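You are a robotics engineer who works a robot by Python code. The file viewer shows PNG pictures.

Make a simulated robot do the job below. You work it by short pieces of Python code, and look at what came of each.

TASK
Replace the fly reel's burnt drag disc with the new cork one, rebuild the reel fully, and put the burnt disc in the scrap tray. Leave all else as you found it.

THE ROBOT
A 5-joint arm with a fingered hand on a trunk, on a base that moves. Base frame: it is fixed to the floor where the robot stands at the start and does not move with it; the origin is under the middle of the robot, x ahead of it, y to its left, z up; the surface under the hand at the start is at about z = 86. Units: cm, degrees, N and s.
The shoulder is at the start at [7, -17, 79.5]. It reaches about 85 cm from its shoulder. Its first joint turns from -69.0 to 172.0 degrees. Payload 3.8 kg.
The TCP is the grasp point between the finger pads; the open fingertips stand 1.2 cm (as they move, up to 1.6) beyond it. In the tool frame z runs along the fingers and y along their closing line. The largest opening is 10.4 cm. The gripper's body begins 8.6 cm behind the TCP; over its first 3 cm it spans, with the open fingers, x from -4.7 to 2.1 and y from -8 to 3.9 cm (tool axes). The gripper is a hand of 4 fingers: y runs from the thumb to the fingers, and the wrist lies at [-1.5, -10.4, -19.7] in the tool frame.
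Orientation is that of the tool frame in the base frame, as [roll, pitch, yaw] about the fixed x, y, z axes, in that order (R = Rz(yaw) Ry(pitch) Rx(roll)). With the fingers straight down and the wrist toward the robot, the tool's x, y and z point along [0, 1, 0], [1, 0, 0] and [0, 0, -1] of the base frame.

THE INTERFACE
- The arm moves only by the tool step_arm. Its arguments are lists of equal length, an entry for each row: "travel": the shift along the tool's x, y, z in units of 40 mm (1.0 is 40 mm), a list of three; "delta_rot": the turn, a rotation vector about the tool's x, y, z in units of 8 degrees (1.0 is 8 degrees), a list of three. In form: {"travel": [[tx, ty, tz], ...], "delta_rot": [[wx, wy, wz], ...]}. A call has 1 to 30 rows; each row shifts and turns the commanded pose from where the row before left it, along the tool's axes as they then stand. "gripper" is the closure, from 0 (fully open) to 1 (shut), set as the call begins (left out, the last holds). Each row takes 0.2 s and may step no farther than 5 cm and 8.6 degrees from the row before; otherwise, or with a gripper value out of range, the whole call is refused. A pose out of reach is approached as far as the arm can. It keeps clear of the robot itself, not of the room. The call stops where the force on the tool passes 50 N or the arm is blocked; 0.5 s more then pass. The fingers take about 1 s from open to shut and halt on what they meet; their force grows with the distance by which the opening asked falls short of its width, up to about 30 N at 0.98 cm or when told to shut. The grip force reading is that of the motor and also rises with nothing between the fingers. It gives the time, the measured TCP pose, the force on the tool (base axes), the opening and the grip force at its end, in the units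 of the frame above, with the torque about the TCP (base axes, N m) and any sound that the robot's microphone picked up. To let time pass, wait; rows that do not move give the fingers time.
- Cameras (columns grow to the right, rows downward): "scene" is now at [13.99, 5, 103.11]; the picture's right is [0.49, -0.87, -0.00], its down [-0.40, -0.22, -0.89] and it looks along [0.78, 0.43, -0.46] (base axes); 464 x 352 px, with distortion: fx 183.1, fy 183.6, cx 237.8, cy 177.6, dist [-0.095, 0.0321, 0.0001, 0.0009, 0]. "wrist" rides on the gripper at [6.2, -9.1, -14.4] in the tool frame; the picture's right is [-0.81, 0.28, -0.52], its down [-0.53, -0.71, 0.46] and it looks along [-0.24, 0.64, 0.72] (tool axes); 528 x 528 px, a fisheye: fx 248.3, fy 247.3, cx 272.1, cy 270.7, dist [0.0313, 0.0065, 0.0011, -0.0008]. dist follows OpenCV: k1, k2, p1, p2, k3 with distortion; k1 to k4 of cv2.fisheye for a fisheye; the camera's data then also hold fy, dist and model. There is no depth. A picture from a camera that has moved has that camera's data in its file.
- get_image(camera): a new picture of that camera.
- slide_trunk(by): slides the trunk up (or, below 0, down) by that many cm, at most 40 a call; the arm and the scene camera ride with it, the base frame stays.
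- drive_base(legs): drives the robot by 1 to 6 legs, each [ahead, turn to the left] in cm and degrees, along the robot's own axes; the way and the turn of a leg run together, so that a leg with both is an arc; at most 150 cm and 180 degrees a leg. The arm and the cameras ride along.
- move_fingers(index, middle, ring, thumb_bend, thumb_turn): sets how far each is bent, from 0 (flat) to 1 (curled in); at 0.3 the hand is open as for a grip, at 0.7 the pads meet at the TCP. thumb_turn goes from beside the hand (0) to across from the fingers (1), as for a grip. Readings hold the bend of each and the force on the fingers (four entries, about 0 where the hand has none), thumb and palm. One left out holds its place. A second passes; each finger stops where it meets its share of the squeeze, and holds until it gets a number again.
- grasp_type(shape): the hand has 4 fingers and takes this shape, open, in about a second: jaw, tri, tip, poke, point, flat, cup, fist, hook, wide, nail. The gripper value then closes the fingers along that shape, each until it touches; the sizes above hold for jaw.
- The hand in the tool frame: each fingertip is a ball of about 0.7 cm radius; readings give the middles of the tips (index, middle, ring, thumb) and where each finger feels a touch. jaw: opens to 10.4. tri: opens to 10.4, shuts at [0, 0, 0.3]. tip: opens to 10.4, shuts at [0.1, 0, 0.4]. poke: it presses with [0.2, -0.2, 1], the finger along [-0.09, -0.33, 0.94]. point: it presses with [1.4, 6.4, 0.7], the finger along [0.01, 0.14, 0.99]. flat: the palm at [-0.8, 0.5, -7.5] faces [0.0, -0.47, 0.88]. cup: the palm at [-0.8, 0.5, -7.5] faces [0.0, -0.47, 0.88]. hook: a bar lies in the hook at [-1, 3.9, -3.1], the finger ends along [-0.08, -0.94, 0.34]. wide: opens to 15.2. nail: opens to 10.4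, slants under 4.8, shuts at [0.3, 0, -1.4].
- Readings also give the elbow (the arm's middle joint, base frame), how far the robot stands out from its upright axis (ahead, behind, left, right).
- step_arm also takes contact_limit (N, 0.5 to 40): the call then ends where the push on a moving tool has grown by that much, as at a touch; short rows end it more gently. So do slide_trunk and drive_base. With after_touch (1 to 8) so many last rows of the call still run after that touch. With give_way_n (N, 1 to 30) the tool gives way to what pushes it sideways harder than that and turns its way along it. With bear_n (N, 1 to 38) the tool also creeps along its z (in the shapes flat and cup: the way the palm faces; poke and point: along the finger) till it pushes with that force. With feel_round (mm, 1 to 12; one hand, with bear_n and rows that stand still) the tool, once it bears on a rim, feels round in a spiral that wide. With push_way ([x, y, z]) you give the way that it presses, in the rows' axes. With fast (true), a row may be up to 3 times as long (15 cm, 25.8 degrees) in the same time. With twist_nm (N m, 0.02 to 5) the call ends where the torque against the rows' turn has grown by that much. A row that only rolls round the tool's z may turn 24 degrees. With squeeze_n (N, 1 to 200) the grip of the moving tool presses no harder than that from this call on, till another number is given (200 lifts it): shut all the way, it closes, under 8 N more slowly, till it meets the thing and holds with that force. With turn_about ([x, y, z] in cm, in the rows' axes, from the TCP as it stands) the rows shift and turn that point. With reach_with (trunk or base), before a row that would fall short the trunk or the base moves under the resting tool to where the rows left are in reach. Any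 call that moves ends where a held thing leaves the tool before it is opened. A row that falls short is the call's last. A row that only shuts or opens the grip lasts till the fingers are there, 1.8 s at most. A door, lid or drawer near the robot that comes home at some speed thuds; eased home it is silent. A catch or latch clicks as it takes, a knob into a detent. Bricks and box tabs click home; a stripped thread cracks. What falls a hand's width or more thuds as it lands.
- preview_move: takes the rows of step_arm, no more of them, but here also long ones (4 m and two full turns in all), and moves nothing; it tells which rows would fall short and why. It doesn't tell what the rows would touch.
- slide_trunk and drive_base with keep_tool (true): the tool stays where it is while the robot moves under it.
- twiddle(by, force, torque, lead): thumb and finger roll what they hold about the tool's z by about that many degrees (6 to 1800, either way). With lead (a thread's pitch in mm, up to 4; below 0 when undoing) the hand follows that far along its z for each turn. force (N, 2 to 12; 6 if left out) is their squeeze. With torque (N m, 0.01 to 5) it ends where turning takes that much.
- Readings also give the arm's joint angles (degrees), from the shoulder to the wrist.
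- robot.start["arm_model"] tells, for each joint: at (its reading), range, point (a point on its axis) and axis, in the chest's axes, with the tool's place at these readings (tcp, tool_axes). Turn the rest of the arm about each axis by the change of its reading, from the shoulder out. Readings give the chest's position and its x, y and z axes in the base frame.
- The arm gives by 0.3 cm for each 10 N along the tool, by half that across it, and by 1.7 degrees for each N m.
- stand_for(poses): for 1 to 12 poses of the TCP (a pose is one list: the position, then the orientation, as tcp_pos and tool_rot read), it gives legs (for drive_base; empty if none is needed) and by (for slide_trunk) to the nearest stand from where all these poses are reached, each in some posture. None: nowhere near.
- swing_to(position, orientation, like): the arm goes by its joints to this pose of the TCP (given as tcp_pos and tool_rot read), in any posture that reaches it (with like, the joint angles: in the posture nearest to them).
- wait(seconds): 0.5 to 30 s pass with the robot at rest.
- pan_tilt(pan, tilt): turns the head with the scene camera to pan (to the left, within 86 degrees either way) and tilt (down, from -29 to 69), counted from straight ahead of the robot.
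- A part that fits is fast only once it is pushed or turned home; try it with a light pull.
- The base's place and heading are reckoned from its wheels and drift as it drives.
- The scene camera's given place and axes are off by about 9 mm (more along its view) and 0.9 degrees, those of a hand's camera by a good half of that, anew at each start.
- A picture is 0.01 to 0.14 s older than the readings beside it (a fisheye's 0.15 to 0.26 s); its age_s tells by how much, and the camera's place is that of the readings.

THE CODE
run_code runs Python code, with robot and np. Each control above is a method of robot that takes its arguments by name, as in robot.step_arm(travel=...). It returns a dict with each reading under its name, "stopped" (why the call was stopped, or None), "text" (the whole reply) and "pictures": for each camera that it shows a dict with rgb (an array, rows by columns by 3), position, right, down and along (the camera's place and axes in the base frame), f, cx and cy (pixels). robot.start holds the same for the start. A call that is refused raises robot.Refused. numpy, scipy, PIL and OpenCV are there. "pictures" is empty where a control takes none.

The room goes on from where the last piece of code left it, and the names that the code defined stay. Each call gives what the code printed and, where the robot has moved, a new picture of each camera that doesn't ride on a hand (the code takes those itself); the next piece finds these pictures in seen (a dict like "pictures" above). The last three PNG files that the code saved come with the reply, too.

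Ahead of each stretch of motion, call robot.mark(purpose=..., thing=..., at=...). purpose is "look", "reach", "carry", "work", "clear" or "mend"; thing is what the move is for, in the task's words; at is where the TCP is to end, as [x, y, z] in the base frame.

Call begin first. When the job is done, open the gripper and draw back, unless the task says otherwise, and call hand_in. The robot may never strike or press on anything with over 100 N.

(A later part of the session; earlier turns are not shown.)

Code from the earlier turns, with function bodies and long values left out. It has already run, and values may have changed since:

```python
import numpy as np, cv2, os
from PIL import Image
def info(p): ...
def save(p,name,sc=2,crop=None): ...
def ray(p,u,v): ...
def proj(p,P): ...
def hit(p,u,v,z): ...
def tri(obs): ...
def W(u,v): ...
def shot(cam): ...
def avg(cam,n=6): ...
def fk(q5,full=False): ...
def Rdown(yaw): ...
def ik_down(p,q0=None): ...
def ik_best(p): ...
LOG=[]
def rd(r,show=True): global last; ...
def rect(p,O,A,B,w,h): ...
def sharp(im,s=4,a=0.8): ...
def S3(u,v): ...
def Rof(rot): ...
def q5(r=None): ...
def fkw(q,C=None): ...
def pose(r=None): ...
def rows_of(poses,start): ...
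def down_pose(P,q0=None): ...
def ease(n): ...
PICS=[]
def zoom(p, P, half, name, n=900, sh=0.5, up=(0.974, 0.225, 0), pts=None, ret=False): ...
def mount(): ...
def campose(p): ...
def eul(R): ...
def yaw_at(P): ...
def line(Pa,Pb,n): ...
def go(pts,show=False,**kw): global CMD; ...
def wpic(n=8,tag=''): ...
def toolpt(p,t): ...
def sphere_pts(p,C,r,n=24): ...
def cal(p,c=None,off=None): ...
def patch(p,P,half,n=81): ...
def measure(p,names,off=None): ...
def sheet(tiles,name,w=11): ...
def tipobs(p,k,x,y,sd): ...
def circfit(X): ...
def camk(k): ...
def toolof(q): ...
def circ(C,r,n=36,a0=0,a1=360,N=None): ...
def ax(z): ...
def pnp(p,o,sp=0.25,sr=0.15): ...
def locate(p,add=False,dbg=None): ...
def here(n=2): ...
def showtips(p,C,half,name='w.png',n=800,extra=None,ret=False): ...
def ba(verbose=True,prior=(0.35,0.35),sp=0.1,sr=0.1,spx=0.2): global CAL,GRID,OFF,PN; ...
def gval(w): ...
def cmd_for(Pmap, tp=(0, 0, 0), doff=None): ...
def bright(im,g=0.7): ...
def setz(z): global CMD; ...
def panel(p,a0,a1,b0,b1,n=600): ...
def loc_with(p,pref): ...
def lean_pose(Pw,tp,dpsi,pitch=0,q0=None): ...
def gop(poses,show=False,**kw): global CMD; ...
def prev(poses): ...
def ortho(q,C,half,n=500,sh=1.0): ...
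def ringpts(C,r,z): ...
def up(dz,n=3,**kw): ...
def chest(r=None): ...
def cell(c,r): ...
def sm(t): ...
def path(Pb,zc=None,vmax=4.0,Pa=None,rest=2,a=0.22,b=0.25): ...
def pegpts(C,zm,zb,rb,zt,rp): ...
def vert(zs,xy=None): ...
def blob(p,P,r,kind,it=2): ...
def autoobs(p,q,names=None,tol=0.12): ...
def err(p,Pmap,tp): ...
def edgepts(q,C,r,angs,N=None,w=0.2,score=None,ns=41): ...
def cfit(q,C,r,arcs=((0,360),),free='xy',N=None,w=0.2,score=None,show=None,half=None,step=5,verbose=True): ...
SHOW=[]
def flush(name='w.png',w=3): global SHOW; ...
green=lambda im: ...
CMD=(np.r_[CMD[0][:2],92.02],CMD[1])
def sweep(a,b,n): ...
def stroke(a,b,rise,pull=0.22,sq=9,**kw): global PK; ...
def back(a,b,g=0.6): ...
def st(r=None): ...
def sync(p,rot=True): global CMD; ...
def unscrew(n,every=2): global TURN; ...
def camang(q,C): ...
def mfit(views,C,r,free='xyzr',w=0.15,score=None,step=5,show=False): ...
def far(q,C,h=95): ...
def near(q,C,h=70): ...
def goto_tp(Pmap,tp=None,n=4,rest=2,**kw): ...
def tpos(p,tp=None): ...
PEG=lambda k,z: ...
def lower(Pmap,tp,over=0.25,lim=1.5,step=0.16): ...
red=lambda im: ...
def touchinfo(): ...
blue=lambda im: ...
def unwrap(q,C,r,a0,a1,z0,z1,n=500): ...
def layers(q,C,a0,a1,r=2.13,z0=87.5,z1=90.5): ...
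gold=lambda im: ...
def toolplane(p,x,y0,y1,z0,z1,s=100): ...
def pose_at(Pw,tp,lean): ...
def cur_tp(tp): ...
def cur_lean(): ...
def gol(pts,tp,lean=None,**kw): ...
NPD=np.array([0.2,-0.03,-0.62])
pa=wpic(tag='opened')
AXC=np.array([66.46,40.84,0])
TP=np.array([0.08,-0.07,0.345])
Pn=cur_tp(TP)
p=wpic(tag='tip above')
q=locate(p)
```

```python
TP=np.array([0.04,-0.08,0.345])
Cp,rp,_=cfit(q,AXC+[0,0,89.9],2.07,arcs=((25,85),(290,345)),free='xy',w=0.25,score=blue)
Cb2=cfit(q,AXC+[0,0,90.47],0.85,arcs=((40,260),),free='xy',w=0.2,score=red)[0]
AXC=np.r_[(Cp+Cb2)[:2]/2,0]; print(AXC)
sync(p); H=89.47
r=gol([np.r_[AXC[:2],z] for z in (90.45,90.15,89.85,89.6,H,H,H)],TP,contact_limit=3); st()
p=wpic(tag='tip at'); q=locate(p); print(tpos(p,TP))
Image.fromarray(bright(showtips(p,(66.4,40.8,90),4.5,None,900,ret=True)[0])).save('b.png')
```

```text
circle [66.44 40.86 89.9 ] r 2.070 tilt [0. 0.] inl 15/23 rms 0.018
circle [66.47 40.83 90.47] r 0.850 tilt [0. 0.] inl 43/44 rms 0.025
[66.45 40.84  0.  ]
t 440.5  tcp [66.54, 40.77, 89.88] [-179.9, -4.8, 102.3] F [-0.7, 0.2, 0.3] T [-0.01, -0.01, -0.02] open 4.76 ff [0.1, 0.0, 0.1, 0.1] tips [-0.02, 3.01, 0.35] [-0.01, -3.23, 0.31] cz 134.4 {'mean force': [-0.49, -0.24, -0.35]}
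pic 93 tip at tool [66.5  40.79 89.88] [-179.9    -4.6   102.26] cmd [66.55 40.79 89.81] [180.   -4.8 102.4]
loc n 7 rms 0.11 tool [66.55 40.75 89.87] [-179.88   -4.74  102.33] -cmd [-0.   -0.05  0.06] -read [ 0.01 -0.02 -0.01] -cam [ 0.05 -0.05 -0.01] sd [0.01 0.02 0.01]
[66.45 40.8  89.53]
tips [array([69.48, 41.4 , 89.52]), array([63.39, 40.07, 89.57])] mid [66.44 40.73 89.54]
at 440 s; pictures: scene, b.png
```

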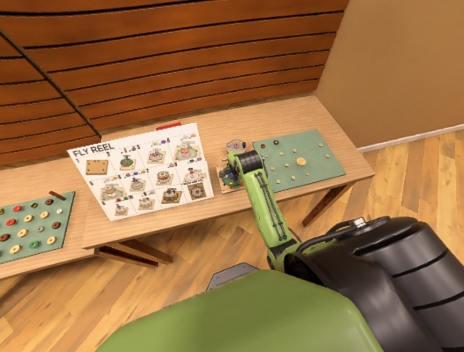

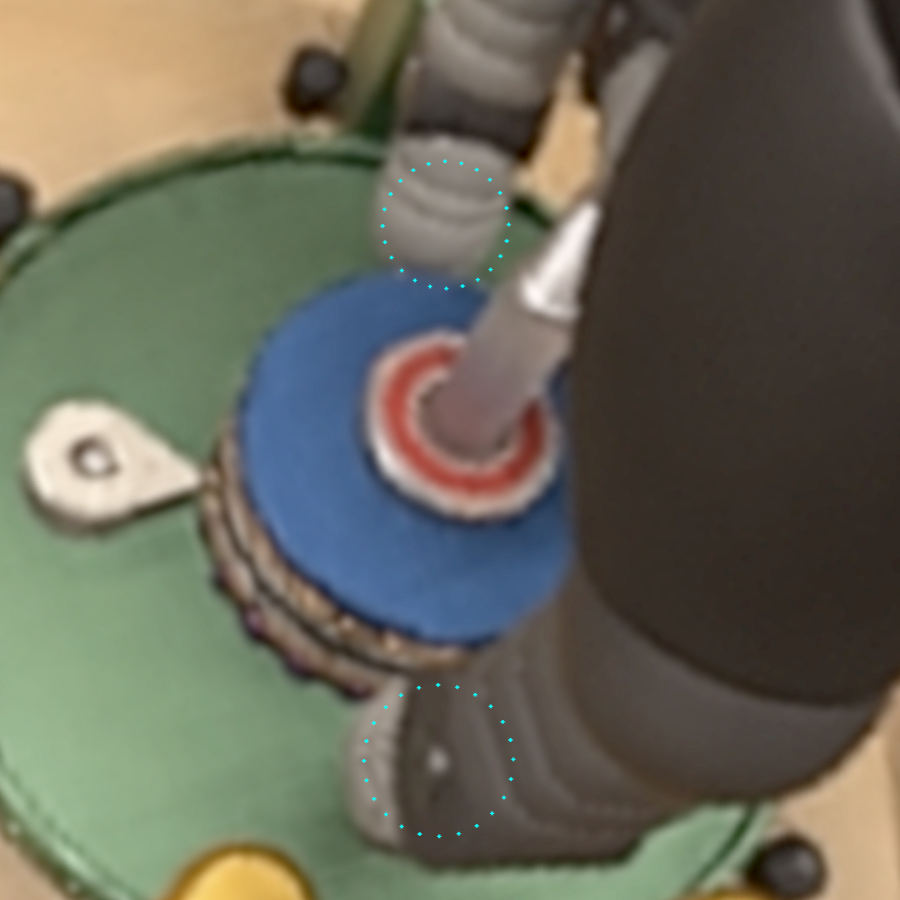

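```python
Pn=cur_tp(TP)+[0,0.03,-0.05]
r=gol([Pn]*5,TP,gripper=0.63,squeeze_n=5); st(); touchinfo(); print(last['gripper_force'])
p=wpic(tag='pack gripped'); q=locate(p); print(tpos(p,TP))
Image.fromarray(bright(showtips(p,(66.4,40.8,90),4.5,None,900,ret=True)[0])).save('b.png')
```

```text
t 442.0  tcp [66.54, 40.74, 90.12] [179.8, -4.8, 102.3] F [0.2, -0.8, 3.7] T [-0.03, -0.01, 0.0] open 3.57 ff [0.0, 0.0, 0.0, 0.1] tips [-0.01, 2.5, 0.48] [0.03, -2.63, 0.35] cz 134.34 {'mean force': [-0.02, -0.28, 2.84]}
1.4
pic 94 pack gripped tool [66.65 40.83 90.03] [179.82  -4.76 102.4 ] cmd [66.55 40.82 89.76] [-180.     -4.8   102.45]
loc n 7 rms 0.11 tool [66.61 40.81 90.07] [179.76  -4.84 102.37] -cmd [ 0.06 -0.01  0.31] -read [ 0.07  0.07 -0.05] -cam [-0.04 -0.02  0.05] sd [0.01 0.02 0.01]
[66.52 40.86 89.73]
tips [array([69.05, 41.38, 89.61]), array([64.03, 40.31, 89.72])] mid [66.54 40.84 89.66]
at 442 s; pictures: scene, b.png
```

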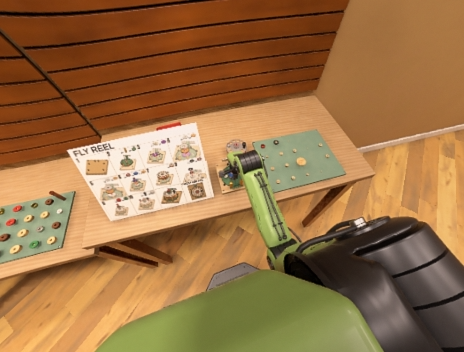

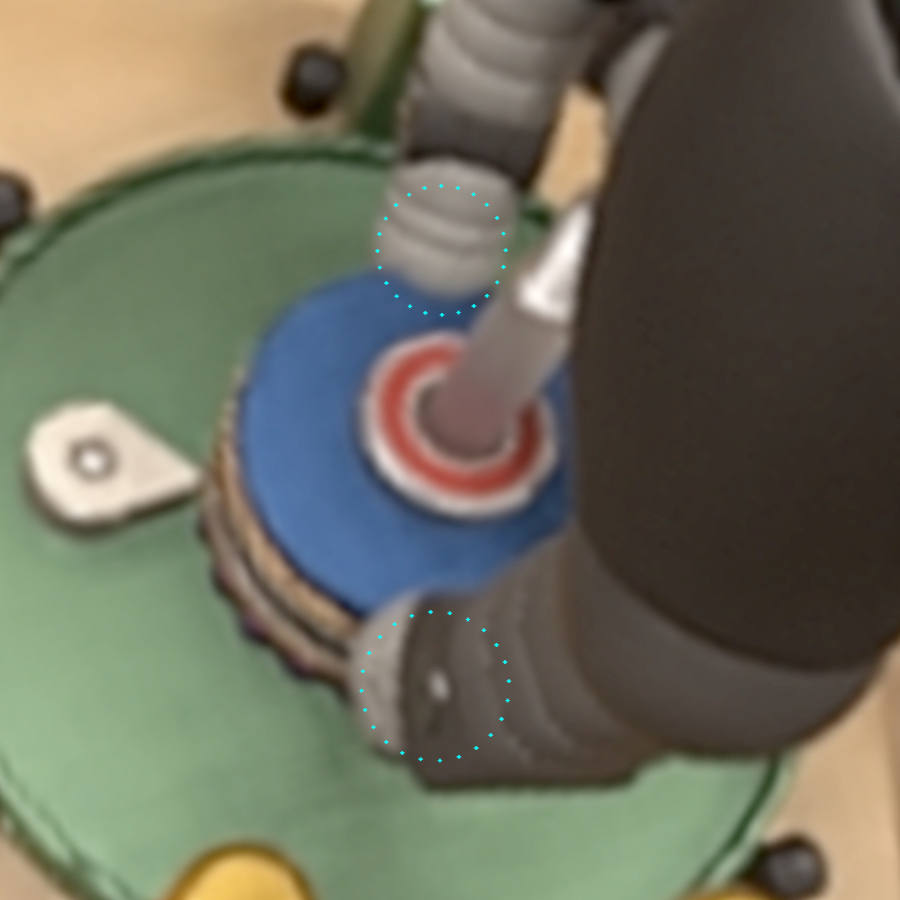

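```python
for i in range(3):
    r=rd(robot.wait(seconds=0.5),False); print(r['time'],r['tcp_pos'],r['contact_force'],r.get('mean force'),r['torque'],'op',r['opening'],'gf',r['gripper_force'],r['finger forces'],r['fingertips'],r.get('touch'),r['bend'])
p=wpic(tag='pack gripped 2'); q=locate(p); print(tpos(p,TP))
Image.fromarray(bright(showtips(p,(66.4,40.8,90),4.5,None,900,ret=True)[0])).save('b.png')
sc=avg('scene') if 'avg' in globals() else None
```

```text
442.9 [66.62, 40.75, 89.89] [-0.3, -0.1, 1.9] [-0.23, -0.21, 2.55] [-0.04, 0.0, 0.03] op 3.59 gf 0.1 [0.0, 0.1, 0.1, 0.1, 0.0, 0.0] [[0.01, 2.58, 0.4], [-0.79, -0.42, -5.01], [-2.47, -0.67, -5.8], [-0.06, -2.72, 0.42]] None [0.55, 0.95, 0.96, 0.56, 1.0]
443.5 [66.62, 40.75, 89.9] [0.9, 0.1, 2.0] [0.35, 0.01, 1.86] [-0.02, -0.04, 0.03] op 3.63 gf 1.2 [0.1, 0.1, 0.0, 0.0, 0.1, 0.0] [[0.01, 2.58, 0.4], [-0.81, -0.22, -4.9], [-2.51, -0.7, -5.7], [-0.06, -2.72, 0.42]] None [0.55, 0.94, 0.96, 0.56, 1.0]
444.0 [66.63, 40.75, 89.89] [0.3, 0.1, 1.9] [0.09, 0.22, 1.95] [0.04, 0.0, 0.0] op 3.61 gf 0.6 [0.0, 0.0, 0.0, 0.1, 0.0, 0.0] [[0.01, 2.58, 0.4], [-0.79, -0.27, -4.81], [-2.51, -0.7, -5.7], [-0.06, -2.72, 0.42]] None [0.55, 0.93, 0.96, 0.56, 1.0]
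pic 95 pack gripped 2 tool [66.59 40.79 89.81] [179.92  -4.79 102.33] cmd [66.55 40.82 89.76] [-180.     -4.8   102.45]
loc n 7 rms 0.12 tool [66.58 40.8  89.84] [179.91  -4.81 102.34] -cmd [ 0.04 -0.02  0.08] -read [-0.05  0.05 -0.05] -cam [-0.    0.01  0.03] sd [0.01 0.02 0.01]
[66.49 40.85 89.5 ]
tips [array([69.09, 41.4 , 89.45]), array([63.93, 40.2 , 89.41])] mid [66.51 40.8  89.43]
noise 0.6585372693472773
at 445 s; pictures: scene, b.png
```

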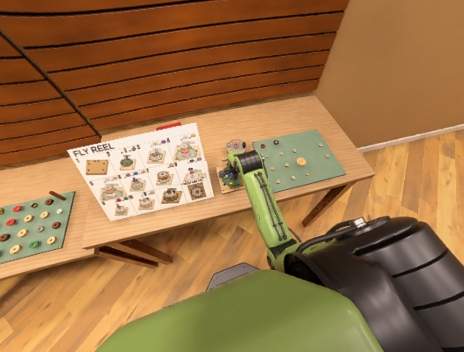

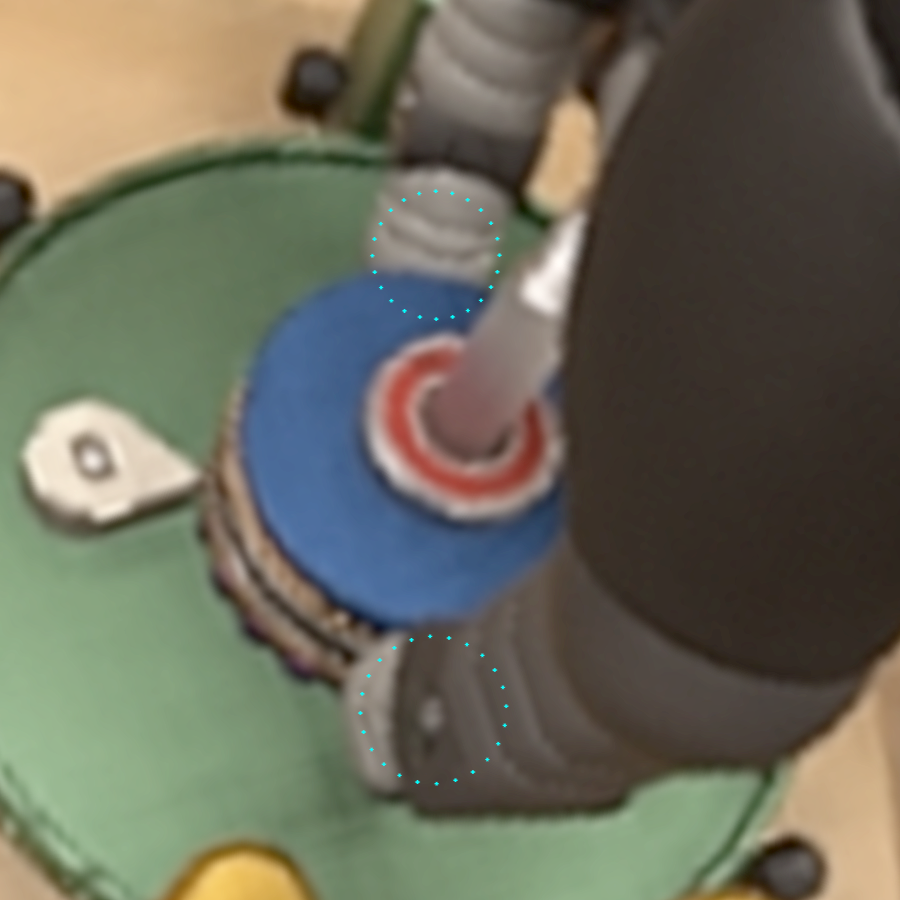

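```python
for k in LOG:
    if 60<k['time']<84 or 97<k['time']<163:
        print(k['time'],k.get('shape'),'op',k['opening'],'gf',k['gripper_force'],'ff',k['finger forces'],'F',k.get('mean force') or k['contact_force'],'rot',k['tool_rot'][1],'tips',k['fingertips'][0][1:],k['fingertips'][3][1:],'touch',k.get('touch'))
```

```text
[-3.07, -0.01, -2.05], [0.31, -1.81, -1.44]]
105.3 fingers op 2.88 gf 14.2 ff [12.8, 0.0, 5.1, 0.0, 10.2, 0.0] F [0.57, -0.62, -1.25] rot 0.0 tips [2.13, -1.29] [-2.38, -1.37] touch [[0.13, 1.69, -1.15], None, [-2.98, 0.35, -1.82], [0.25, -1.8, -1.45]]
106.0 fingers op 2.88 gf 12.7 ff [12.9, 0.0, 4.4, 0.1, 9.0, 0.0] F [0.39, -0.35, -2.98] rot 0.0 tips [2.13, -1.29] [-2.32, -1.41] touch [[0.09, 1.76, -1.12], None, [-2.92, 0.38, -1.82], [0.35, -1.78, -1.44]]
106.7 fingers op 2.9 gf 14.4 ff [13.2, 0.1, 5.3, 0.0, 9.2, 0.0] F [1.43, -3.28, -2.82] rot -0.1 tips [2.13, -1.29] [-2.32, -1.41] touch [[0.04, 1.72, -1.1], None, [-3.06, 0.42, -1.74], [0.33, -1.79, -1.32]]
107.4 fingers op 2.9 gf 14.4 ff [12.9, 0.0, 6.2, 0.0, 9.6, 0.1] F [1.05, -4.42, -1.77] rot -0.1 tips [2.13, -1.29] [-2.32, -1.41] touch [[0.06, 1.65, -1.15], None, [-3.0, 0.43, -1.75], [0.34, -1.87, -1.38]]
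108.5 fingers op 2.85 gf 13.7 ff [10.5, 0.1, 5.2, 0.0, 11.5, 0.0] F [1.11, -3.07, -1.68] rot -0.3 tips [2.02, -1.22] [-2.32, -1.41] touch [[0.07, 1.58, -1.23], None, [-3.14, -0.21, -2.05], [0.2, -1.78, -1.4]]
109.6 fingers op 2.79 gf 11.3 ff [11.9, 0.0, 0.0, 0.0, 10.3, 0.0] F [0.38, -0.83, -2.4] rot -0.4 tips [2.0, -1.36] [-2.28, -1.44] touch [[0.1, 1.53, -1.24], None, None, [0.07, -1.81, -1.37]]
110.6 fingers op 2.79 gf 11.4 ff [11.8, 0.1, 0.0, 0.0, 10.6, 0.0] F [1.19, -0.98, -3.04] rot -0.4 tips [2.0, -1.36] [-2.34, -1.37] touch [[0.09, 1.63, -1.3], None, None, [0.12, -1.76, -1.41]]
111.8 fingers op 2.8 gf 12.4 ff [13.0, 0.0, 0.0, 0.1, 11.8, 0.0] F [1.53, 2.18, 1.43] rot -0.2 tips [2.0, -1.36] [-2.31, -1.53] touch [[0.16, 1.65, -1.46], None, None, [0.19, -1.68, -1.52]]
112.7 fingers op 2.81 gf 12.7 ff [13.5, 0.0, 0.0, 0.0, 11.4, 0.0] F [0.69, 2.4, 1.9] rot -0.1 tips [2.0, -1.36] [-2.31, -1.53] touch [[0.19, 1.6, -1.44], None, None, [0.19, -1.74, -1.5]]
113.6 fingers op 2.81 gf 12.5 ff [13.7, 0.0, 0.1, 0.1, 11.5, 0.0] F [0.89, 2.8, 1.88] rot -0.1 tips [2.0, -1.36] [-2.31, -1.53] touch [[0.23, 1.62, -1.41], None, None, [0.2, -1.67, -1.42]]
115.3 fingers op 2.72 gf 12.0 ff [16.0, 0.0, 0.0, 0.1, 8.4, 0.0] F [1.94, -0.42, -1.4] rot 11.6 tips [1.98, -1.4] [-2.2, -1.45] touch [[0.15, 1.63, -1.21], None, None, [0.41, -1.67, -1.53]]
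116.2 fingers op 2.72 gf 12.4 ff [15.2, 0.0, 0.1, 0.0, 8.8, 0.0] F [2.02, -1.05, -1.34] rot 11.6 tips [1.98, -1.4] [-2.2, -1.45] touch [[0.15, 1.63, -1.17], None, None, [0.37, -1.71, -1.49]]
118.2 fingers op 2.5 gf 2.4 ff [0.0, 0.0, 3.5, 0.0, 0.1, 0.1] F [-2.6, 4.1, 3.4] rot -6.1 tips [1.89, -1.43] [-2.14, -1.48] touch [None, None, [-3.01, 1.22, 0.82], None]
120.6 fingers op 1.31 gf 2.3 ff [3.9, 0.0, 0.1, 0.1, 0.9, 0.1] F [-0.5, 4.6, 0.7] rot -5.6 tips [1.24, -1.8] [-1.61, -1.66] touch [[0.0, 0.54, -1.31], None, None, [-0.22, -1.44, -1.68]]
122.0 fingers op 3.5 gf 0.3 ff [0.2, 0.0, 0.0, 0.0, 0.0, 0.1] F [-0.46, 1.44, 0.4] rot -5.6 tips [1.78, -0.5] [-3.02, -0.06] touch [[0.33, 1.21, -0.43], None, None, None]
123.2 fingers op 5.18 gf 0.0 ff [0.0, 0.0, 0.1, 0.1, 0.0, 0.0] F [0.12, 0.14, -0.11] rot -5.6 tips [3.12, 0.32] [-3.45, 0.29] touch None
124.3 fingers op 5.43 gf 0.0 ff [0.0, 0.0, 0.0, 0.0, 0.0, 0.1] F [0.4, 0.6, 0.0] rot -5.7 tips [3.26, 0.37] [-3.51, 0.33] touch None
125.8 nail op 4.32 gf 0.0 ff [0.0, 0.0, 0.0, 0.0, 0.0, 0.0] F [-0.01, -0.05, -0.1] rot -5.7 tips [2.86, -1.39] [-3.06, -1.49] touch None
127.8 nail op 4.32 gf 0.2 ff [0.0, 2.0, 0.0, 0.1, 0.2, 0.1] F [-1.0, 0.7, 1.1] rot -5.8 tips [2.86, -1.39] [-3.06, -1.49] touch [None, [-1.06, 0.62, -2.31], None, None]
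129.2 nail op 3.98 gf 0.0 ff [0.1, 3.3, 0.1, 0.1, 0.1, 0.0] F [2.1, 2.1, 3.2] rot -14.5 tips [2.66, -1.3] [-2.77, -1.46] touch [None, [-1.08, 0.41, -2.4], None, None]
131.1 nail op 2.58 gf 30.4 ff [27.5, 0.0, 0.1, 0.1, 28.4, 0.0] F [0.54, -0.48, 2.22] rot -14.6 tips [1.98, -1.31] [-2.15, -1.5] touch [[0.64, 1.61, -1.36], None, None, [0.44, -1.71, -1.34]]
132.3 fingers op 2.61 gf 28.9 ff [28.8, 0.0, 0.0, 0.0, 29.2, 0.0] F [-0.47, -1.69, 1.97] rot -14.5 tips [1.86, -1.34] [-2.16, -1.56] touch [[0.33, 1.59, -1.41], None, None, [0.26, -1.58, -1.44]]
133.2 fingers op 2.61 gf 29.1 ff [28.8, 0.0, 0.1, 0.1, 29.3, 0.0] F [-0.45, -1.9, 2.03] rot -14.5 tips [1.86, -1.34] [-2.16, -1.56] touch [[0.35, 1.59, -1.47], None, None, [0.23, -1.7, -1.53]]
134.1 fingers op 2.61 gf 29.2 ff [28.7, 0.0, 0.0, 0.1, 29.5, 0.0] F [-0.03, -1.55, 1.74] rot -14.5 tips [1.86, -1.34] [-2.16, -1.56] touch [[0.33, 1.62, -1.46], None, None, [0.15, -1.59, -1.46]]
135.4 fingers op 2.5 gf 6.0 ff [0.0, 0.0, 12.6, 0.0, 0.1, 0.0] F [-1.35, 0.52, 3.94] rot -14.1 tips [1.86, -1.34] [-2.11, -1.43] touch [None, None, [-3.03, 0.9, 0.34], None]
136.2 fingers op 2.6 gf 6.0 ff [0.0, 0.0, 11.9, 0.0, 0.0, 0.1] F [-2.14, 1.86, 7.19] rot -14.0 tips [1.86, -1.34] [-2.2, -1.4] touch [None, None, [-2.86, 1.03, 0.4], None]
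137.3 fingers op 2.66 gf 7.1 ff [0.0, 0.0, 14.6, 0.1, 0.0, 0.0] F [-1.8, 2.14, 6.21] rot -14.0 tips [1.96, -1.31] [-2.2, -1.4] touch [None, None, [-3.21, 1.08, 0.53], None]
138.4 fingers op 2.7 gf 10.6 ff [0.0, 0.0, 20.9, 0.0, 0.1, 0.0] F [-0.39, 0.06, 6.7] rot -14.0 tips [1.85, -1.25] [-2.36, -1.38] touch [None, None, [-3.27, 0.63, 0.51], None]
139.2 fingers op 2.7 gf 8.1 ff [0.0, 0.0, 17.2, 0.1, 0.1, 0.1] F [-2.69, 0.43, 5.41] rot -14.1 tips [2.02, -1.25] [-2.16, -1.41] touch [None, None, [-2.97, 1.61, 0.67], None]
139.9 fingers op 2.7 gf 6.6 ff [0.0, 0.1, 13.0, 0.1, 0.1, 0.0] F [-1.27, -0.23, 2.71] rot -14.1 tips [2.02, -1.25] [-2.16, -1.38] touch [None, None, [-2.93, 1.58, 0.74], None]
140.6 fingers op 2.7 gf 6.3 ff [0.0, 0.1, 11.7, 0.1, 0.0, 0.0] F [-1.23, -1.78, 1.27] rot -14.2 tips [2.02, -1.25] [-2.16, -1.38] touch [None, None, [-2.96, 1.77, 0.68], None]
141.3 fingers op 2.71 gf 4.3 ff [0.1, 0.0, 9.6, 0.0, 0.0, 0.0] F [0.07, -2.34, -1.58] rot -14.3 tips [2.02, -1.25] [-2.16, -1.38] touch [None, None, [-3.01, 1.72, 0.68], None]
142.0 fingers op 2.7 gf 5.8 ff [0.1, 0.0, 11.7, 0.0, 0.0, 0.0] F [-1.9, 1.5, 4.9] rot -14.2 tips [2.02, -1.25] [-2.16, -1.38] touch [None, None, [-3.06, 1.65, 0.61], None]
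143.4 fingers op 2.0 gf 0.9 ff [0.0, 0.1, 0.4, 0.0, 0.0, 0.1] F [-0.64, -0.27, 1.23] rot -14.3 tips [1.71, -1.49] [-1.84, -1.56] touch [None, None, [-3.07, -0.1, 0.02], None]
144.4 fingers op 1.9 gf 25.7 ff [25.3, 0.1, 0.0, 0.0, 26.7, 0.0] F [-1.2, 0.92, 0.22] rot -14.3 tips [1.53, -1.51] [-1.78, -1.49] touch [[0.34, 1.64, -1.44], None, None, [0.28, -1.59, -1.47]]
145.3 nail op 3.45 gf 0.1 ff [0.1, 0.1, 0.0, 0.0, 0.0, 0.1] F [0.0, 0.1, 0.4] rot -14.4 tips [2.42, -1.44] [-2.62, -1.5] touch None
146.6 nail op 2.71 gf 29.5 ff [28.0, 0.0, 0.1, 0.0, 24.7, 0.0] F [0.39, -0.51, 0.58] rot -14.4 tips [1.93, -1.39] [-2.18, -1.56] touch [[0.28, 1.57, -1.42], None, None, [0.2, -1.64, -1.1]]
148.4 nail op 2.54 gf 30.1 ff [29.3, 0.1, 0.0, 0.1, 27.7, 0.0] F [0.69, -2.83, 0.88] rot 1.4 tips [1.93, -1.39] [-2.06, -1.52] touch [[0.18, 1.56, -1.43], None, None, [0.35, -1.66, -1.51]]
149.5 nail op 2.54 gf 30.0 ff [32.6, 0.1, 0.0, 0.1, 27.6, 0.0] F [0.85, -1.67, -0.23] rot 8.7 tips [1.93, -1.39] [-2.1, -1.52] touch [[0.14, 1.62, -1.33], None, None, [0.24, -1.68, -1.51]]
150.4 nail op 2.51 gf 29.5 ff [32.0, 0.0, 0.0, 0.1, 27.5, 0.0] F [-0.52, 0.88, -2.66] rot 8.7 tips [1.93, -1.39] [-2.13, -1.5] touch [[0.14, 1.54, -1.26], None, None, [0.24, -1.72, -1.48]]
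151.9 nail op 2.58 gf 12.3 ff [18.3, 0.1, 0.0, 0.0, 15.1, 0.0] F [0.5, -1.0, -0.4] rot 28.5 tips [2.04, -1.31] [-2.19, -1.51] touch [[0.16, 1.58, -1.19], None, None, [0.08, -1.54, -1.45]]
156.2 nail op 4.27 gf 0.1 ff [0.0, 0.0, 0.0, 0.0, 0.0, 0.1] F [0.9, 0.5, 0.6] rot -26.8 tips [2.83, -1.42] [-2.94, -1.55] touch None
157.1 tip op 9.4 gf 0.0 ff [0.0, 0.1, 0.2, 0.1, 0.0, 0.1] F [-0.2, -0.1, 0.5] rot -27.0 tips [5.57, 0.32] [-5.78, 0.17] touch None
158.9 tip op 4.07 gf 0.1 ff [0.1, 0.0, 0.0, 0.0, 0.0, 0.1] F [-0.19, 0.26, 0.04] rot -27.0 tips [2.72, 0.37] [-2.81, 0.36] touch None
159.6 tip op 4.07 gf 0.1 ff [0.0, 0.0, 0.0, 0.0, 0.1, 0.1] F [-0.1, -0.1, 0.1] rot -26.5 tips [2.79, 0.37] [-2.92, 0.27] touch None
at 445 s; pictures: none, as the robot has not moved
```

```python
Pn=cur_tp(TP)
r=gol([Pn+[0,0,dz] for dz in (0.1,0.2,0.25,0.25,0.25)],TP); st(); touchinfo(); print(last['gripper_force'],last['bend'])
p=wpic(tag='pack up 0.25'); q=locate(p); print(tpos(p,TP))
Image.fromarray(bright(showtips(p,(66.4,40.8,90),4.5,None,900,ret=True,extra=circ(AXC+[0,0,89.9],2.07))[0])).save('b.png')
```

```text
t 446.3  tcp [66.58, 40.72, 90.1] [-179.9, -4.8, 102.3] F [-0.4, 0.2, -0.3] T [0.01, -0.02, 0.03] open 3.48 ff [0.2, 0.0, 0.0, 0.1] tips [-0.05, 2.46, 0.39] [-0.06, -2.72, 0.42] cz 134.42 {'mean force': [0.15, -0.22, 0.69]}
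0.4 [0.55, 0.93, 0.96, 0.57, 1.0]
pic 96 pack up 0.25 tool [66.65 40.81 90.1 ] [179.89  -4.74 102.35] cmd [66.55 40.82 90.01] [-180.     -4.8   102.45]
loc n 7 rms 0.09 tool [66.57 40.77 90.11] [179.91  -4.8  102.36] -cmd [ 0.02 -0.06  0.1 ] -read [-0.01  0.05  0.01] -cam [-0.08 -0.05  0.01] sd [0.01 0.02 0.01]
[66.47 40.82 89.77]
tips [array([68.97, 41.28, 89.72]), array([63.91, 40.16, 89.68])] mid [66.44 40.72 89.7 ]
at 446 s; pictures: scene, b.png
```

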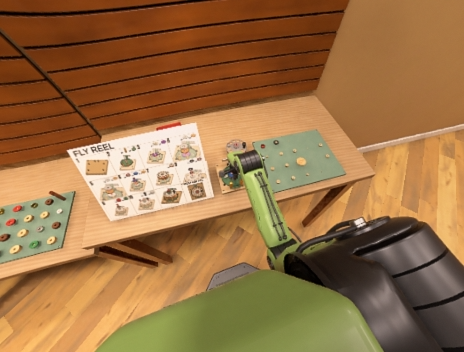

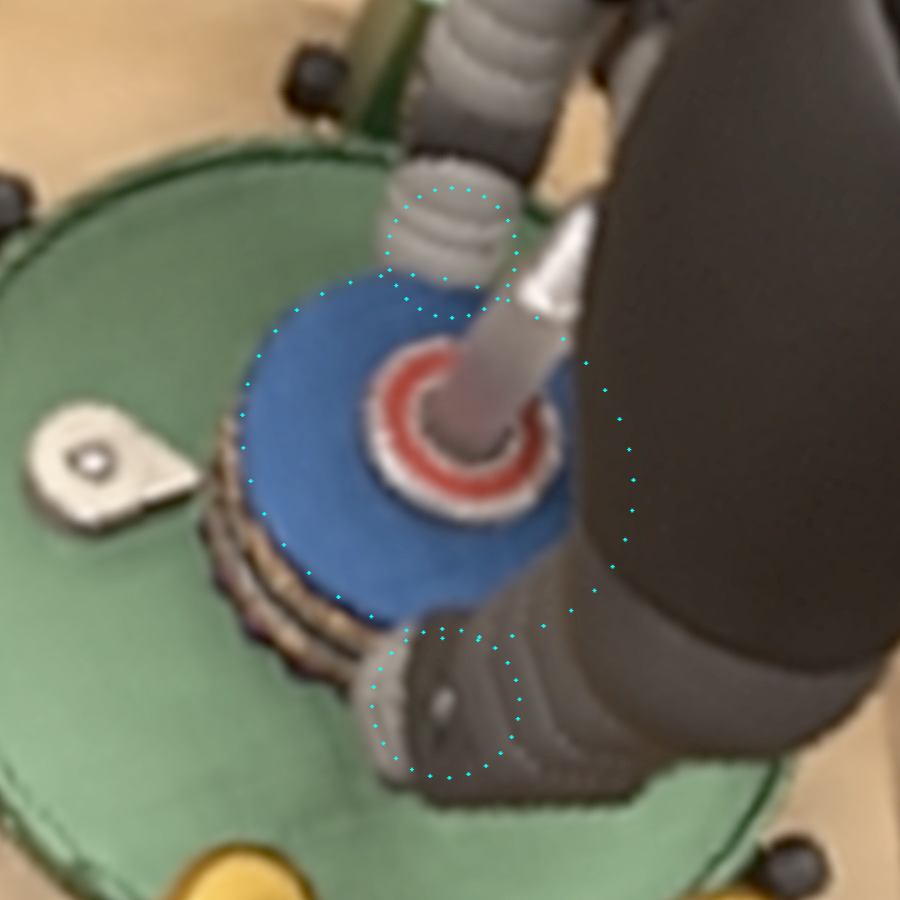

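```python
Pn=cur_tp(TP)+[0,0,-0.05]
r=gol([Pn]*5,TP,gripper=0.665,squeeze_n=6); st(); touchinfo(); print(last['gripper_force'],last['bend'])
p=wpic(tag='pack closer'); q=locate(p); print(tpos(p,TP))
Image.fromarray(bright(showtips(p,(66.4,40.8,90),4.5,None,900,ret=True,extra=circ(AXC+[0,0,89.9],2.07))[0])).save('b.png')
```

```text
t 447.8  tcp [66.69, 40.8, 90.16] [180.0, -4.9, 102.3] F [-0.5, 0.6, 2.8] T [-0.01, -0.01, 0.01] open 3.66 ff [0.1, 0.0, 0.1, 0.0] tips [-0.04, 2.67, 0.41] [-0.06, -2.72, 0.42] cz 134.42 {'mean force': [0.36, -0.53, 1.74]}
0.0 [0.55, 0.93, 0.95, 0.55, 1.0]
pic 97 pack closer tool [66.65 40.89 90.07] [179.9   -4.82 102.39] cmd [66.55 40.82 89.96] [180.    -4.8  102.45]
loc n 7 rms 0.10 tool [66.57 40.84 90.09] [179.92  -4.87 102.37] -cmd [0.02 0.02 0.13] -read [-0.12  0.04 -0.07] -cam [-0.08 -0.04  0.02] sd [0.01 0.02 0.01]
[66.48 40.89 89.75]
tips [array([69.18, 41.41, 89.69]), array([63.92, 40.24, 89.67])] mid [66.55 40.82 89.68]
at 448 s; pictures: scene, b.png
```

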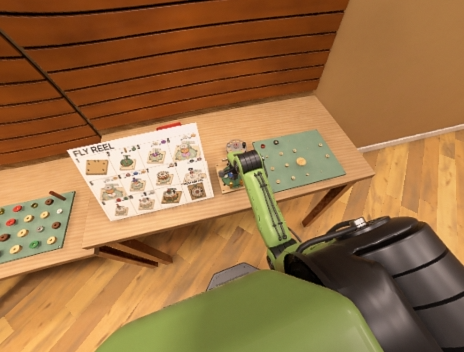

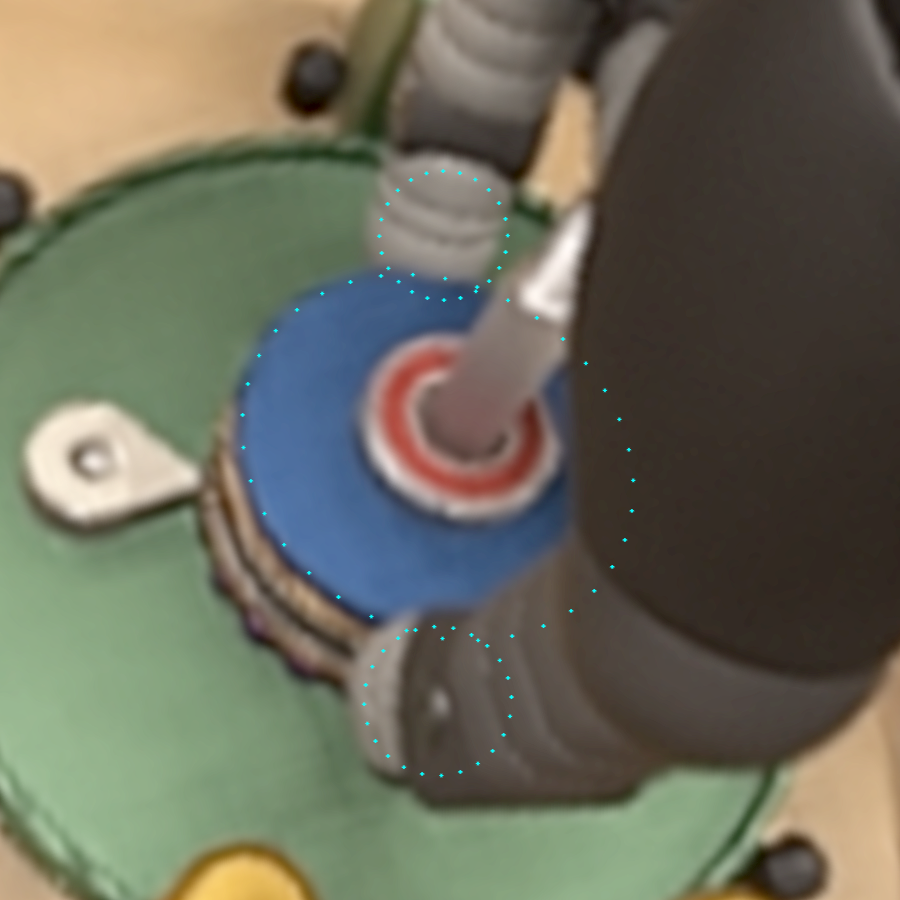

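```python
for i in range(3):
    r=rd(robot.wait(seconds=0.5),False); print(r['time'],r['tcp_pos'],r['contact_force'],r.get('mean force'),r['torque'],'op',r['opening'],'gf',r['gripper_force'],r['finger forces'],r['fingertips'],r.get('touch'),r['bend'])
p=wpic(tag='pack closer 2'); q=locate(p); print(tpos(p,TP))
Image.fromarray(bright(showtips(p,(66.4,40.8,90),4.5,None,900,ret=True,extra=circ(AXC+[0,0,89.9],2.07))[0])).save('b.png')
```

```text
448.6 [66.72, 40.78, 90.2] [-0.4, -0.8, 1.7] [-0.15, -0.7, 2.81] [-0.07, 0.07, 0.02] op 3.45 gf 5.3 [1.3, 0.0, 0.0, 0.1, 1.1, 0.0] [[0.07, 2.21, 0.38], [-0.92, -0.42, -4.83], [-2.39, -0.73, -5.68], [0.06, -2.5, 0.3]] [[0.09, 2.0, 0.4], None, None, [0.05, -2.15, 0.3]] [0.58, 0.93, 0.96, 0.56, 1.0]
449.1 [66.62, 40.74, 90.64] [-0.6, -1.3, 9.7] [0.23, -2.37, 9.23] [0.01, -0.01, -0.02] op 3.26 gf 0.5 [0.0, 0.0, 0.1, 0.0, 0.0, 0.1] [[0.08, 2.14, 0.33], [-0.89, -0.39, -5.32], [-2.56, -0.6, -6.1], [0.05, -2.35, 0.19]] None [0.6, 0.97, 0.99, 0.57, 1.0]
449.7 [66.65, 40.93, 90.18] [0.6, -1.3, 3.7] [0.08, -0.6, 6.48] [0.0, -0.02, 0.02] op 3.61 gf 3.8 [0.0, 0.0, 0.1, 0.0, 0.1, 0.0] [[-0.01, 2.52, 0.39], [-0.84, -0.44, -4.86], [-2.58, -0.59, -5.73], [0.02, -2.62, 0.24]] None [0.55, 0.94, 0.96, 0.56, 1.0]
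pic 98 pack closer 2 tool [66.48 40.77 90.38] [179.8   -4.86 102.35] cmd [66.55 40.82 89.96] [180.    -4.8  102.45]
loc n 7 rms 0.10 tool [66.6  40.87 90.24] [179.79  -4.86 102.4 ] -cmd [0.05 0.04 0.28] -read [-0.05 -0.06  0.06] -cam [ 0.12  0.1  -0.14] sd [0.01 0.02 0.01]
[66.5  40.92 89.9 ]
tips [array([69.05, 41.43, 89.86]), array([64.03, 40.35, 90.  ])] mid [66.54 40.89 89.93]
at 450 s; pictures: scene, b.png
```

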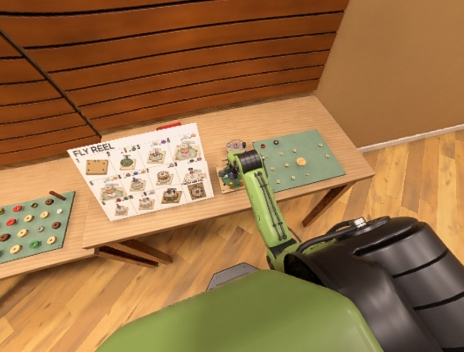

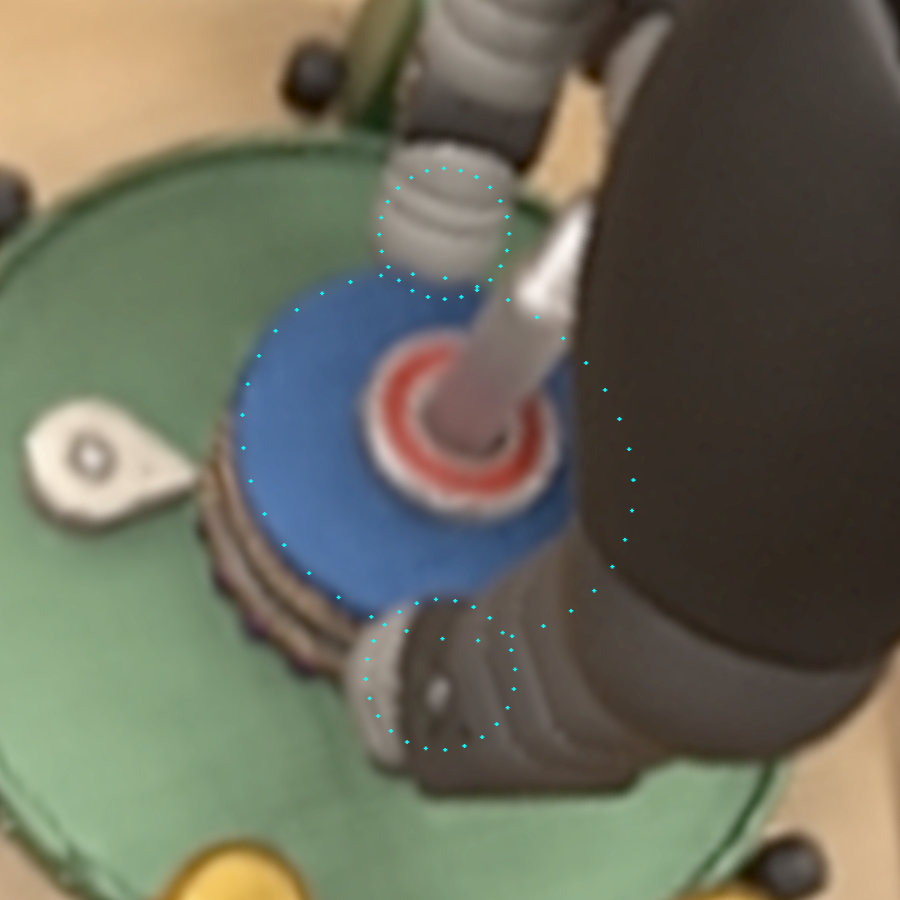

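```python
Pn=cur_tp(TP)
robot.mark(purpose="mend",thing="lower bearing",at=[66.55,40.7,89.4])
r=gol([Pn+[0,0,dz] for dz in (0.1,0.2,0.5,1.3,2.3,3.1,3.4)],TP,gripper=0.54); st()
r=rd(robot.grasp_type(shape='nail'),False); st()
pa=wpic(tag='risen 2'); qa=locate(pa); sync(pa)
Cb2=cfit(qa,AXC+[0,0,90.47],0.85,arcs=((40,260),),free='xy',w=0.2,score=red)[0]
AXC=np.r_[Cb2[:2],0]
Pn=cur_tp(NPD); print(Pn)
r=gol([np.r_[AXC[:2],z] for z in (Pn[2],Pn[2]-0.4,93.0,92.2,91.4,90.8,90.5,90.4,90.4,90.4)],NPD,gripper=0.72,contact_limit=3); st()
p=wpic(tag='nail above bearing'); q=locate(p); print(tpos(p,NPD))
Image.fromarray(bright(showtips(p,(66.4,40.8,90),4.5,None,900,ret=True,extra=circ(AXC+[0,0,89.9],2.07))[0])).save('b.png')
```

```text
t 452.0  tcp [66.64, 40.76, 93.37] [179.8, -4.8, 102.3] F [-0.2, 0.3, -0.1] T [0.0, 0.0, 0.03] open 4.71 ff [0.0, 0.0, 0.0, 0.0] tips [0.05, 3.1, 0.38] [-0.04, -3.23, 0.31] cz 134.45 {}
t 452.9  tcp [66.64, 40.76, 93.35] [179.8, -4.8, 102.3] F [0.3, 0.1, -0.3] T [0.02, 0.04, -0.01] open 10.21 ff [0.0, 0.1, 0.0, 0.0] tips [0.03, 5.65, 0.32] [0.0, -5.89, 0.19] cz 134.45 {}
pic 99 risen 2 tool [66.53 40.91 93.39] [179.97  -4.76 102.28] cmd [66.55 40.82 93.36] [-180.     -4.8   102.41]
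loc n 9 rms 0.08 tool [66.56 40.8  93.39] [179.93  -4.79 102.34] -cmd [ 0.01 -0.03  0.03] -read [-0.08  0.04  0.04] -cam [ 0.03 -0.12  0.01] sd [0.02 0.02 0.01]
circle [66.45 40.87 90.47] r 0.850 tilt [0. 0.] inl 40/44 rms 0.024
[66.5  40.93 94.03]
t 456.6  tcp [66.47, 40.76, 89.69] [179.9, -4.9, 102.3] F [-0.1, 0.7, 0.4] T [0.0, 0.0, 0.03] open 2.94 ff [0.0, 0.1, 0.0, 0.0] tips [0.22, 2.22, -1.35] [0.24, -2.33, -1.46] cz 134.45 {'mean force': [0.25, -0.34, 0.23]}
pic 100 nail above bearing tool [66.56 40.78 89.63] [179.98  -4.82 102.33] cmd [66.51 40.73 89.77] [180.    -4.8  102.31]
loc n 7 rms 0.10 tool [66.57 40.85 89.73] [179.95  -4.85 102.36] -cmd [ 0.05  0.11 -0.04] -read [0.1  0.09 0.04] -cam [0.01 0.06 0.1 ] sd [0.01 0.02 0.01]
[66.51 40.98 90.36]
tips [array([68.71, 41.43, 91.09]), array([64.27, 40.46, 91.2 ])] mid [66.49 40.94 91.15]
at 457 s; pictures: scene, b.png
```

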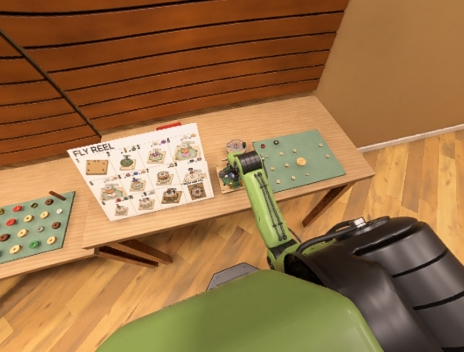

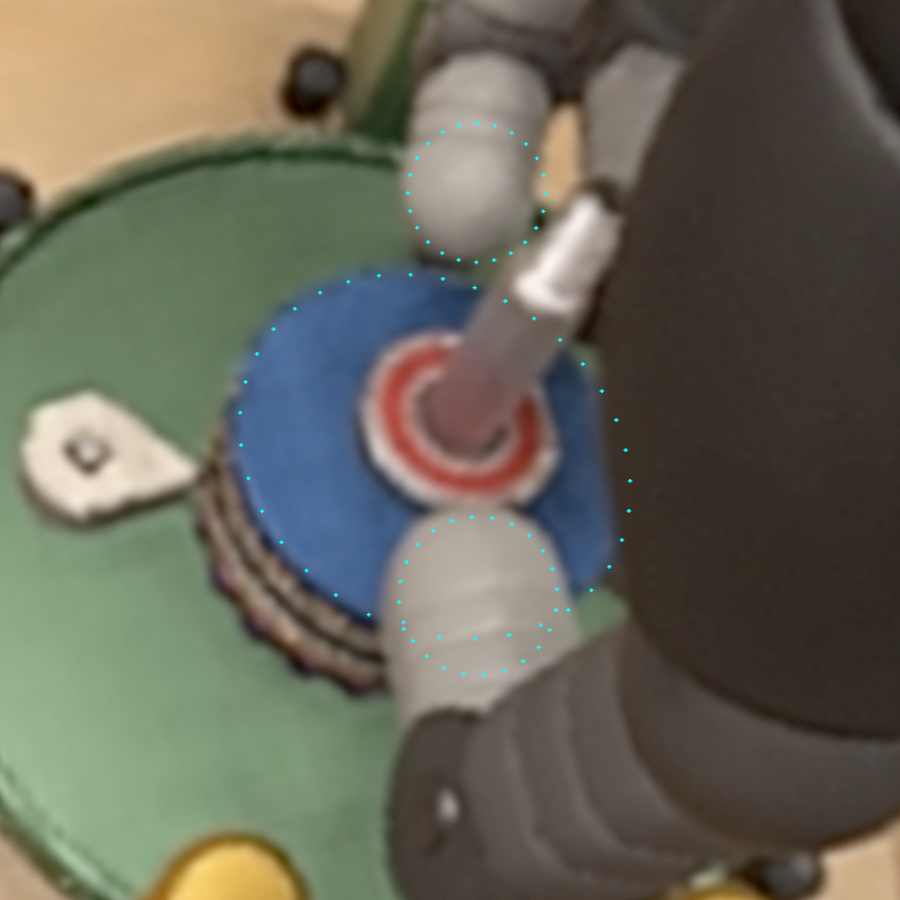

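```python
Cb2=cfit(q,AXC+[0,0,90.47],0.85,arcs=((40,150),(220,290)),free='xy',w=0.2,score=red)[0]
sync(p); T=np.r_[Cb2[:2],90.04]
r=gol([T+[0,0,0.15],T,T],NPD,contact_limit=2.5); st()
r=gol([T]*7,NPD,gripper=0.89,squeeze_n=4); st(); touchinfo(); print(last['gripper_force'])
p=wpic(tag='bearing pinch'); q=locate(p); print(tpos(p,NPD))
Image.fromarray(bright(showtips(p,(66.4,40.8,90),3.5,None,900,ret=True,extra=circ(AXC+[0,0,89.9],2.07))[0])).save('b.png')
```

```text
circle [66.49 40.86 90.47] r 0.850 tilt [0. 0.] inl 34/36 rms 0.022
t 457.5  tcp [66.52, 40.7, 89.36] [179.8, -4.8, 102.3] F [1.0, 0.8, 0.1] T [-0.01, 0.0, 0.0] open 2.94 ff [0.1, 0.1, 0.0, 0.0] tips [0.22, 2.22, -1.35] [0.24, -2.33, -1.46] cz 134.45 {}
t 460.2  tcp [66.44, 40.66, 89.69] [179.8, -4.8, 102.2] F [-1.4, -0.7, 5.0] T [0.04, -0.04, -0.02] open 1.03 ff [0.3, 0.0, 0.0, 0.1] tips [0.44, 1.11, -1.52] [0.26, -1.39, -1.53] cz 134.45 {'mean force': [0.14, -0.12, 1.7], 'touch': [[0.26, 0.37, -1.53], None, None, None]}
1.0
pic 101 bearing pinch tool [66.41 40.65 89.53] [179.8   -4.8  102.36] cmd [66.55 40.72 89.41] [180.    -4.8  102.28]
loc n 6 rms 0.09 tool [66.44 40.69 89.57] [179.88  -4.81 102.3 ] -cmd [-0.11 -0.04  0.16] -read [-0.    0.03 -0.12] -cam [0.02 0.03 0.04] sd [0.03 0.03 0.02]
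[66.37 40.82 90.2 ]
tips [array([67.45, 41.23, 91.12]), array([65.05, 40.52, 91.11])] mid [66.25 40.87 91.12]
at 460 s; pictures: scene, b.png
```

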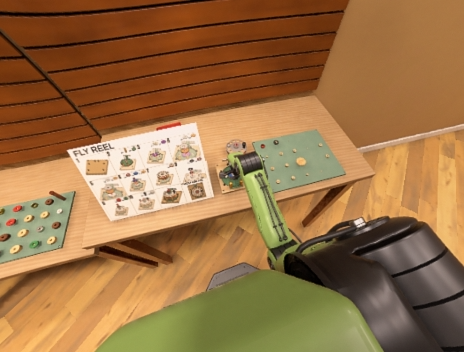

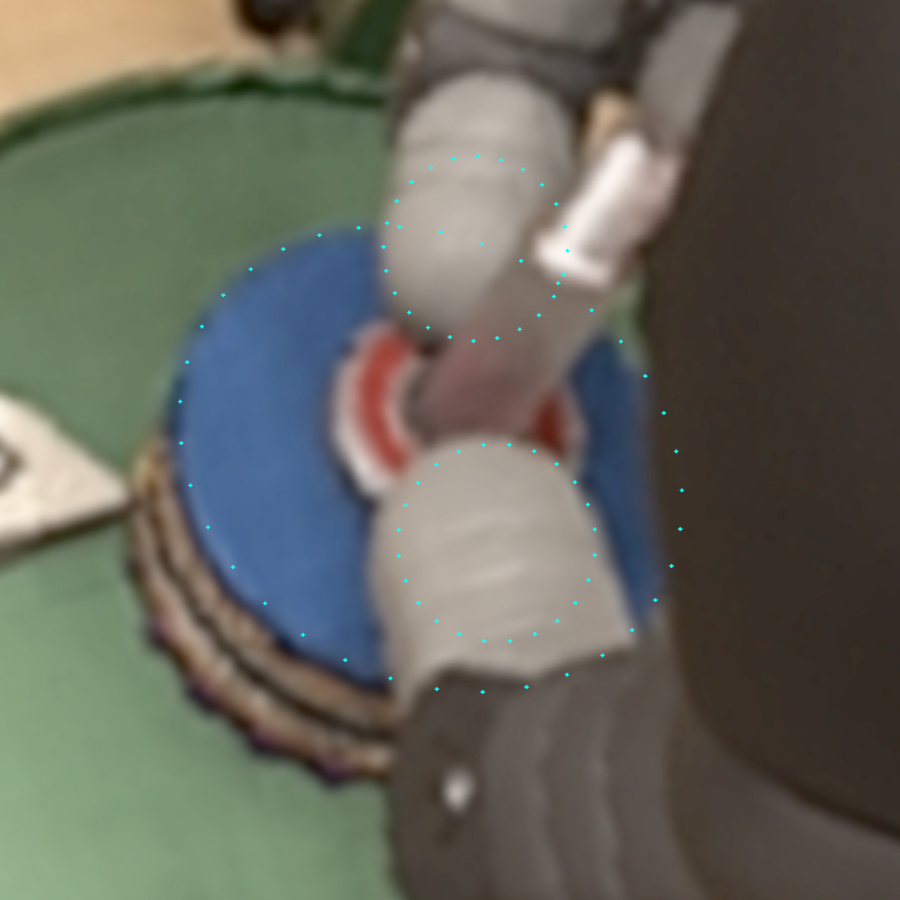

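```python
def rr(r): print(r['time'],r['tcp_pos'],r['contact_force'],r.get('mean force'),r['torque'],'op',r['opening'],'gf',r['gripper_force'],r['finger forces'],r['fingertips'][0],r['fingertips'][3],r.get('touch'),r['bend'])
for i in range(2): rr(rd(robot.wait(seconds=0.5),False))
rr(gop([CMD]*4,gripper=0.85))
for i in range(2): rr(rd(robot.wait(seconds=0.5),False))
p=wpic(tag='bearing test'); q=locate(p); print(tpos(p,NPD))
Image.fromarray(bright(showtips(p,(66.4,40.8,90),3.5,None,900,ret=True,extra=circ(AXC+[0,0,89.9],2.07))[0])).save('b.png')
```

```text
460.7 [66.45, 40.66, 89.68] [-1.9, -0.6, 4.0] [-0.64, -0.6, 4.18] [0.05, -0.04, 0.02] op 1.11 gf 0.1 [0.2, 0.1, 0.0, 0.0, 0.1, 0.1] [0.44, 1.11, -1.52] [0.23, -1.58, -1.58] None [0.75, 0.95, 0.96, 0.5, 1.0]
461.2 [66.59, 40.6, 89.49] [-0.8, -1.1, 3.1] [-0.6, -0.22, 3.37] [0.03, -0.04, -0.01] op 1.17 gf 0.0 [3.2, 0.0, 0.0, 0.0, 0.6, 0.0] [0.3, 1.21, -1.55] [0.21, -1.34, -1.48] [[0.54, 1.0, -0.87], None, None, [0.04, -0.89, -0.79]] [0.74, 0.93, 0.95, 0.5, 1.0]
462.4 [66.45, 40.63, 89.43] [-0.3, -0.1, 0.4] [0.2, -0.54, 1.54] [0.01, 0.01, 0.01] op 1.63 gf 0.1 [0.1, 0.1, 0.1, 0.0, 0.2, 0.0] [0.34, 1.61, -1.3] [0.23, -1.74, -1.45] None [0.72, 0.93, 0.95, 0.5, 1.0]
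462.9 [66.47, 40.63, 89.45] [-0.4, -1.0, -0.2] [0.31, 0.06, 0.07] [-0.01, 0.0, 0.02] op 1.63 gf 0.0 [0.1, 0.0, 0.0, 0.0, 0.2, 0.0] [0.34, 1.61, -1.3] [0.13, -1.57, -1.49] None [0.73, 0.93, 0.95, 0.5, 1.0]
463.4 [66.47, 40.63, 89.45] [-0.6, -0.4, 0.2] [-0.06, 0.26, -0.31] [0.04, -0.04, 0.0] op 1.63 gf 0.2 [0.0, 0.0, 0.0, 0.1, 0.2, 0.0] [0.34, 1.61, -1.3] [0.13, -1.57, -1.49] None [0.73, 0.93, 0.95, 0.5, 1.0]
pic 102 bearing test tool [66.47 40.7  89.42] [179.94  -4.69 102.29] cmd [66.55 40.72 89.41] [180.    -4.8  102.28]
loc n 6 rms 0.10 tool [66.51 40.69 89.38] [179.98  -4.71 102.27] -cmd [-0.04 -0.04 -0.02] -read [ 0.04  0.06 -0.07] -cam [ 0.04 -0.02 -0.03] sd [0.03 0.03 0.02]
[66.44 40.83 90.02]
tips [array([68.03, 41.26, 90.71]), array([64.97, 40.36, 90.88])] mid [66.5  40.81 90.79]
at 463 s; pictures: scene, b.png
```

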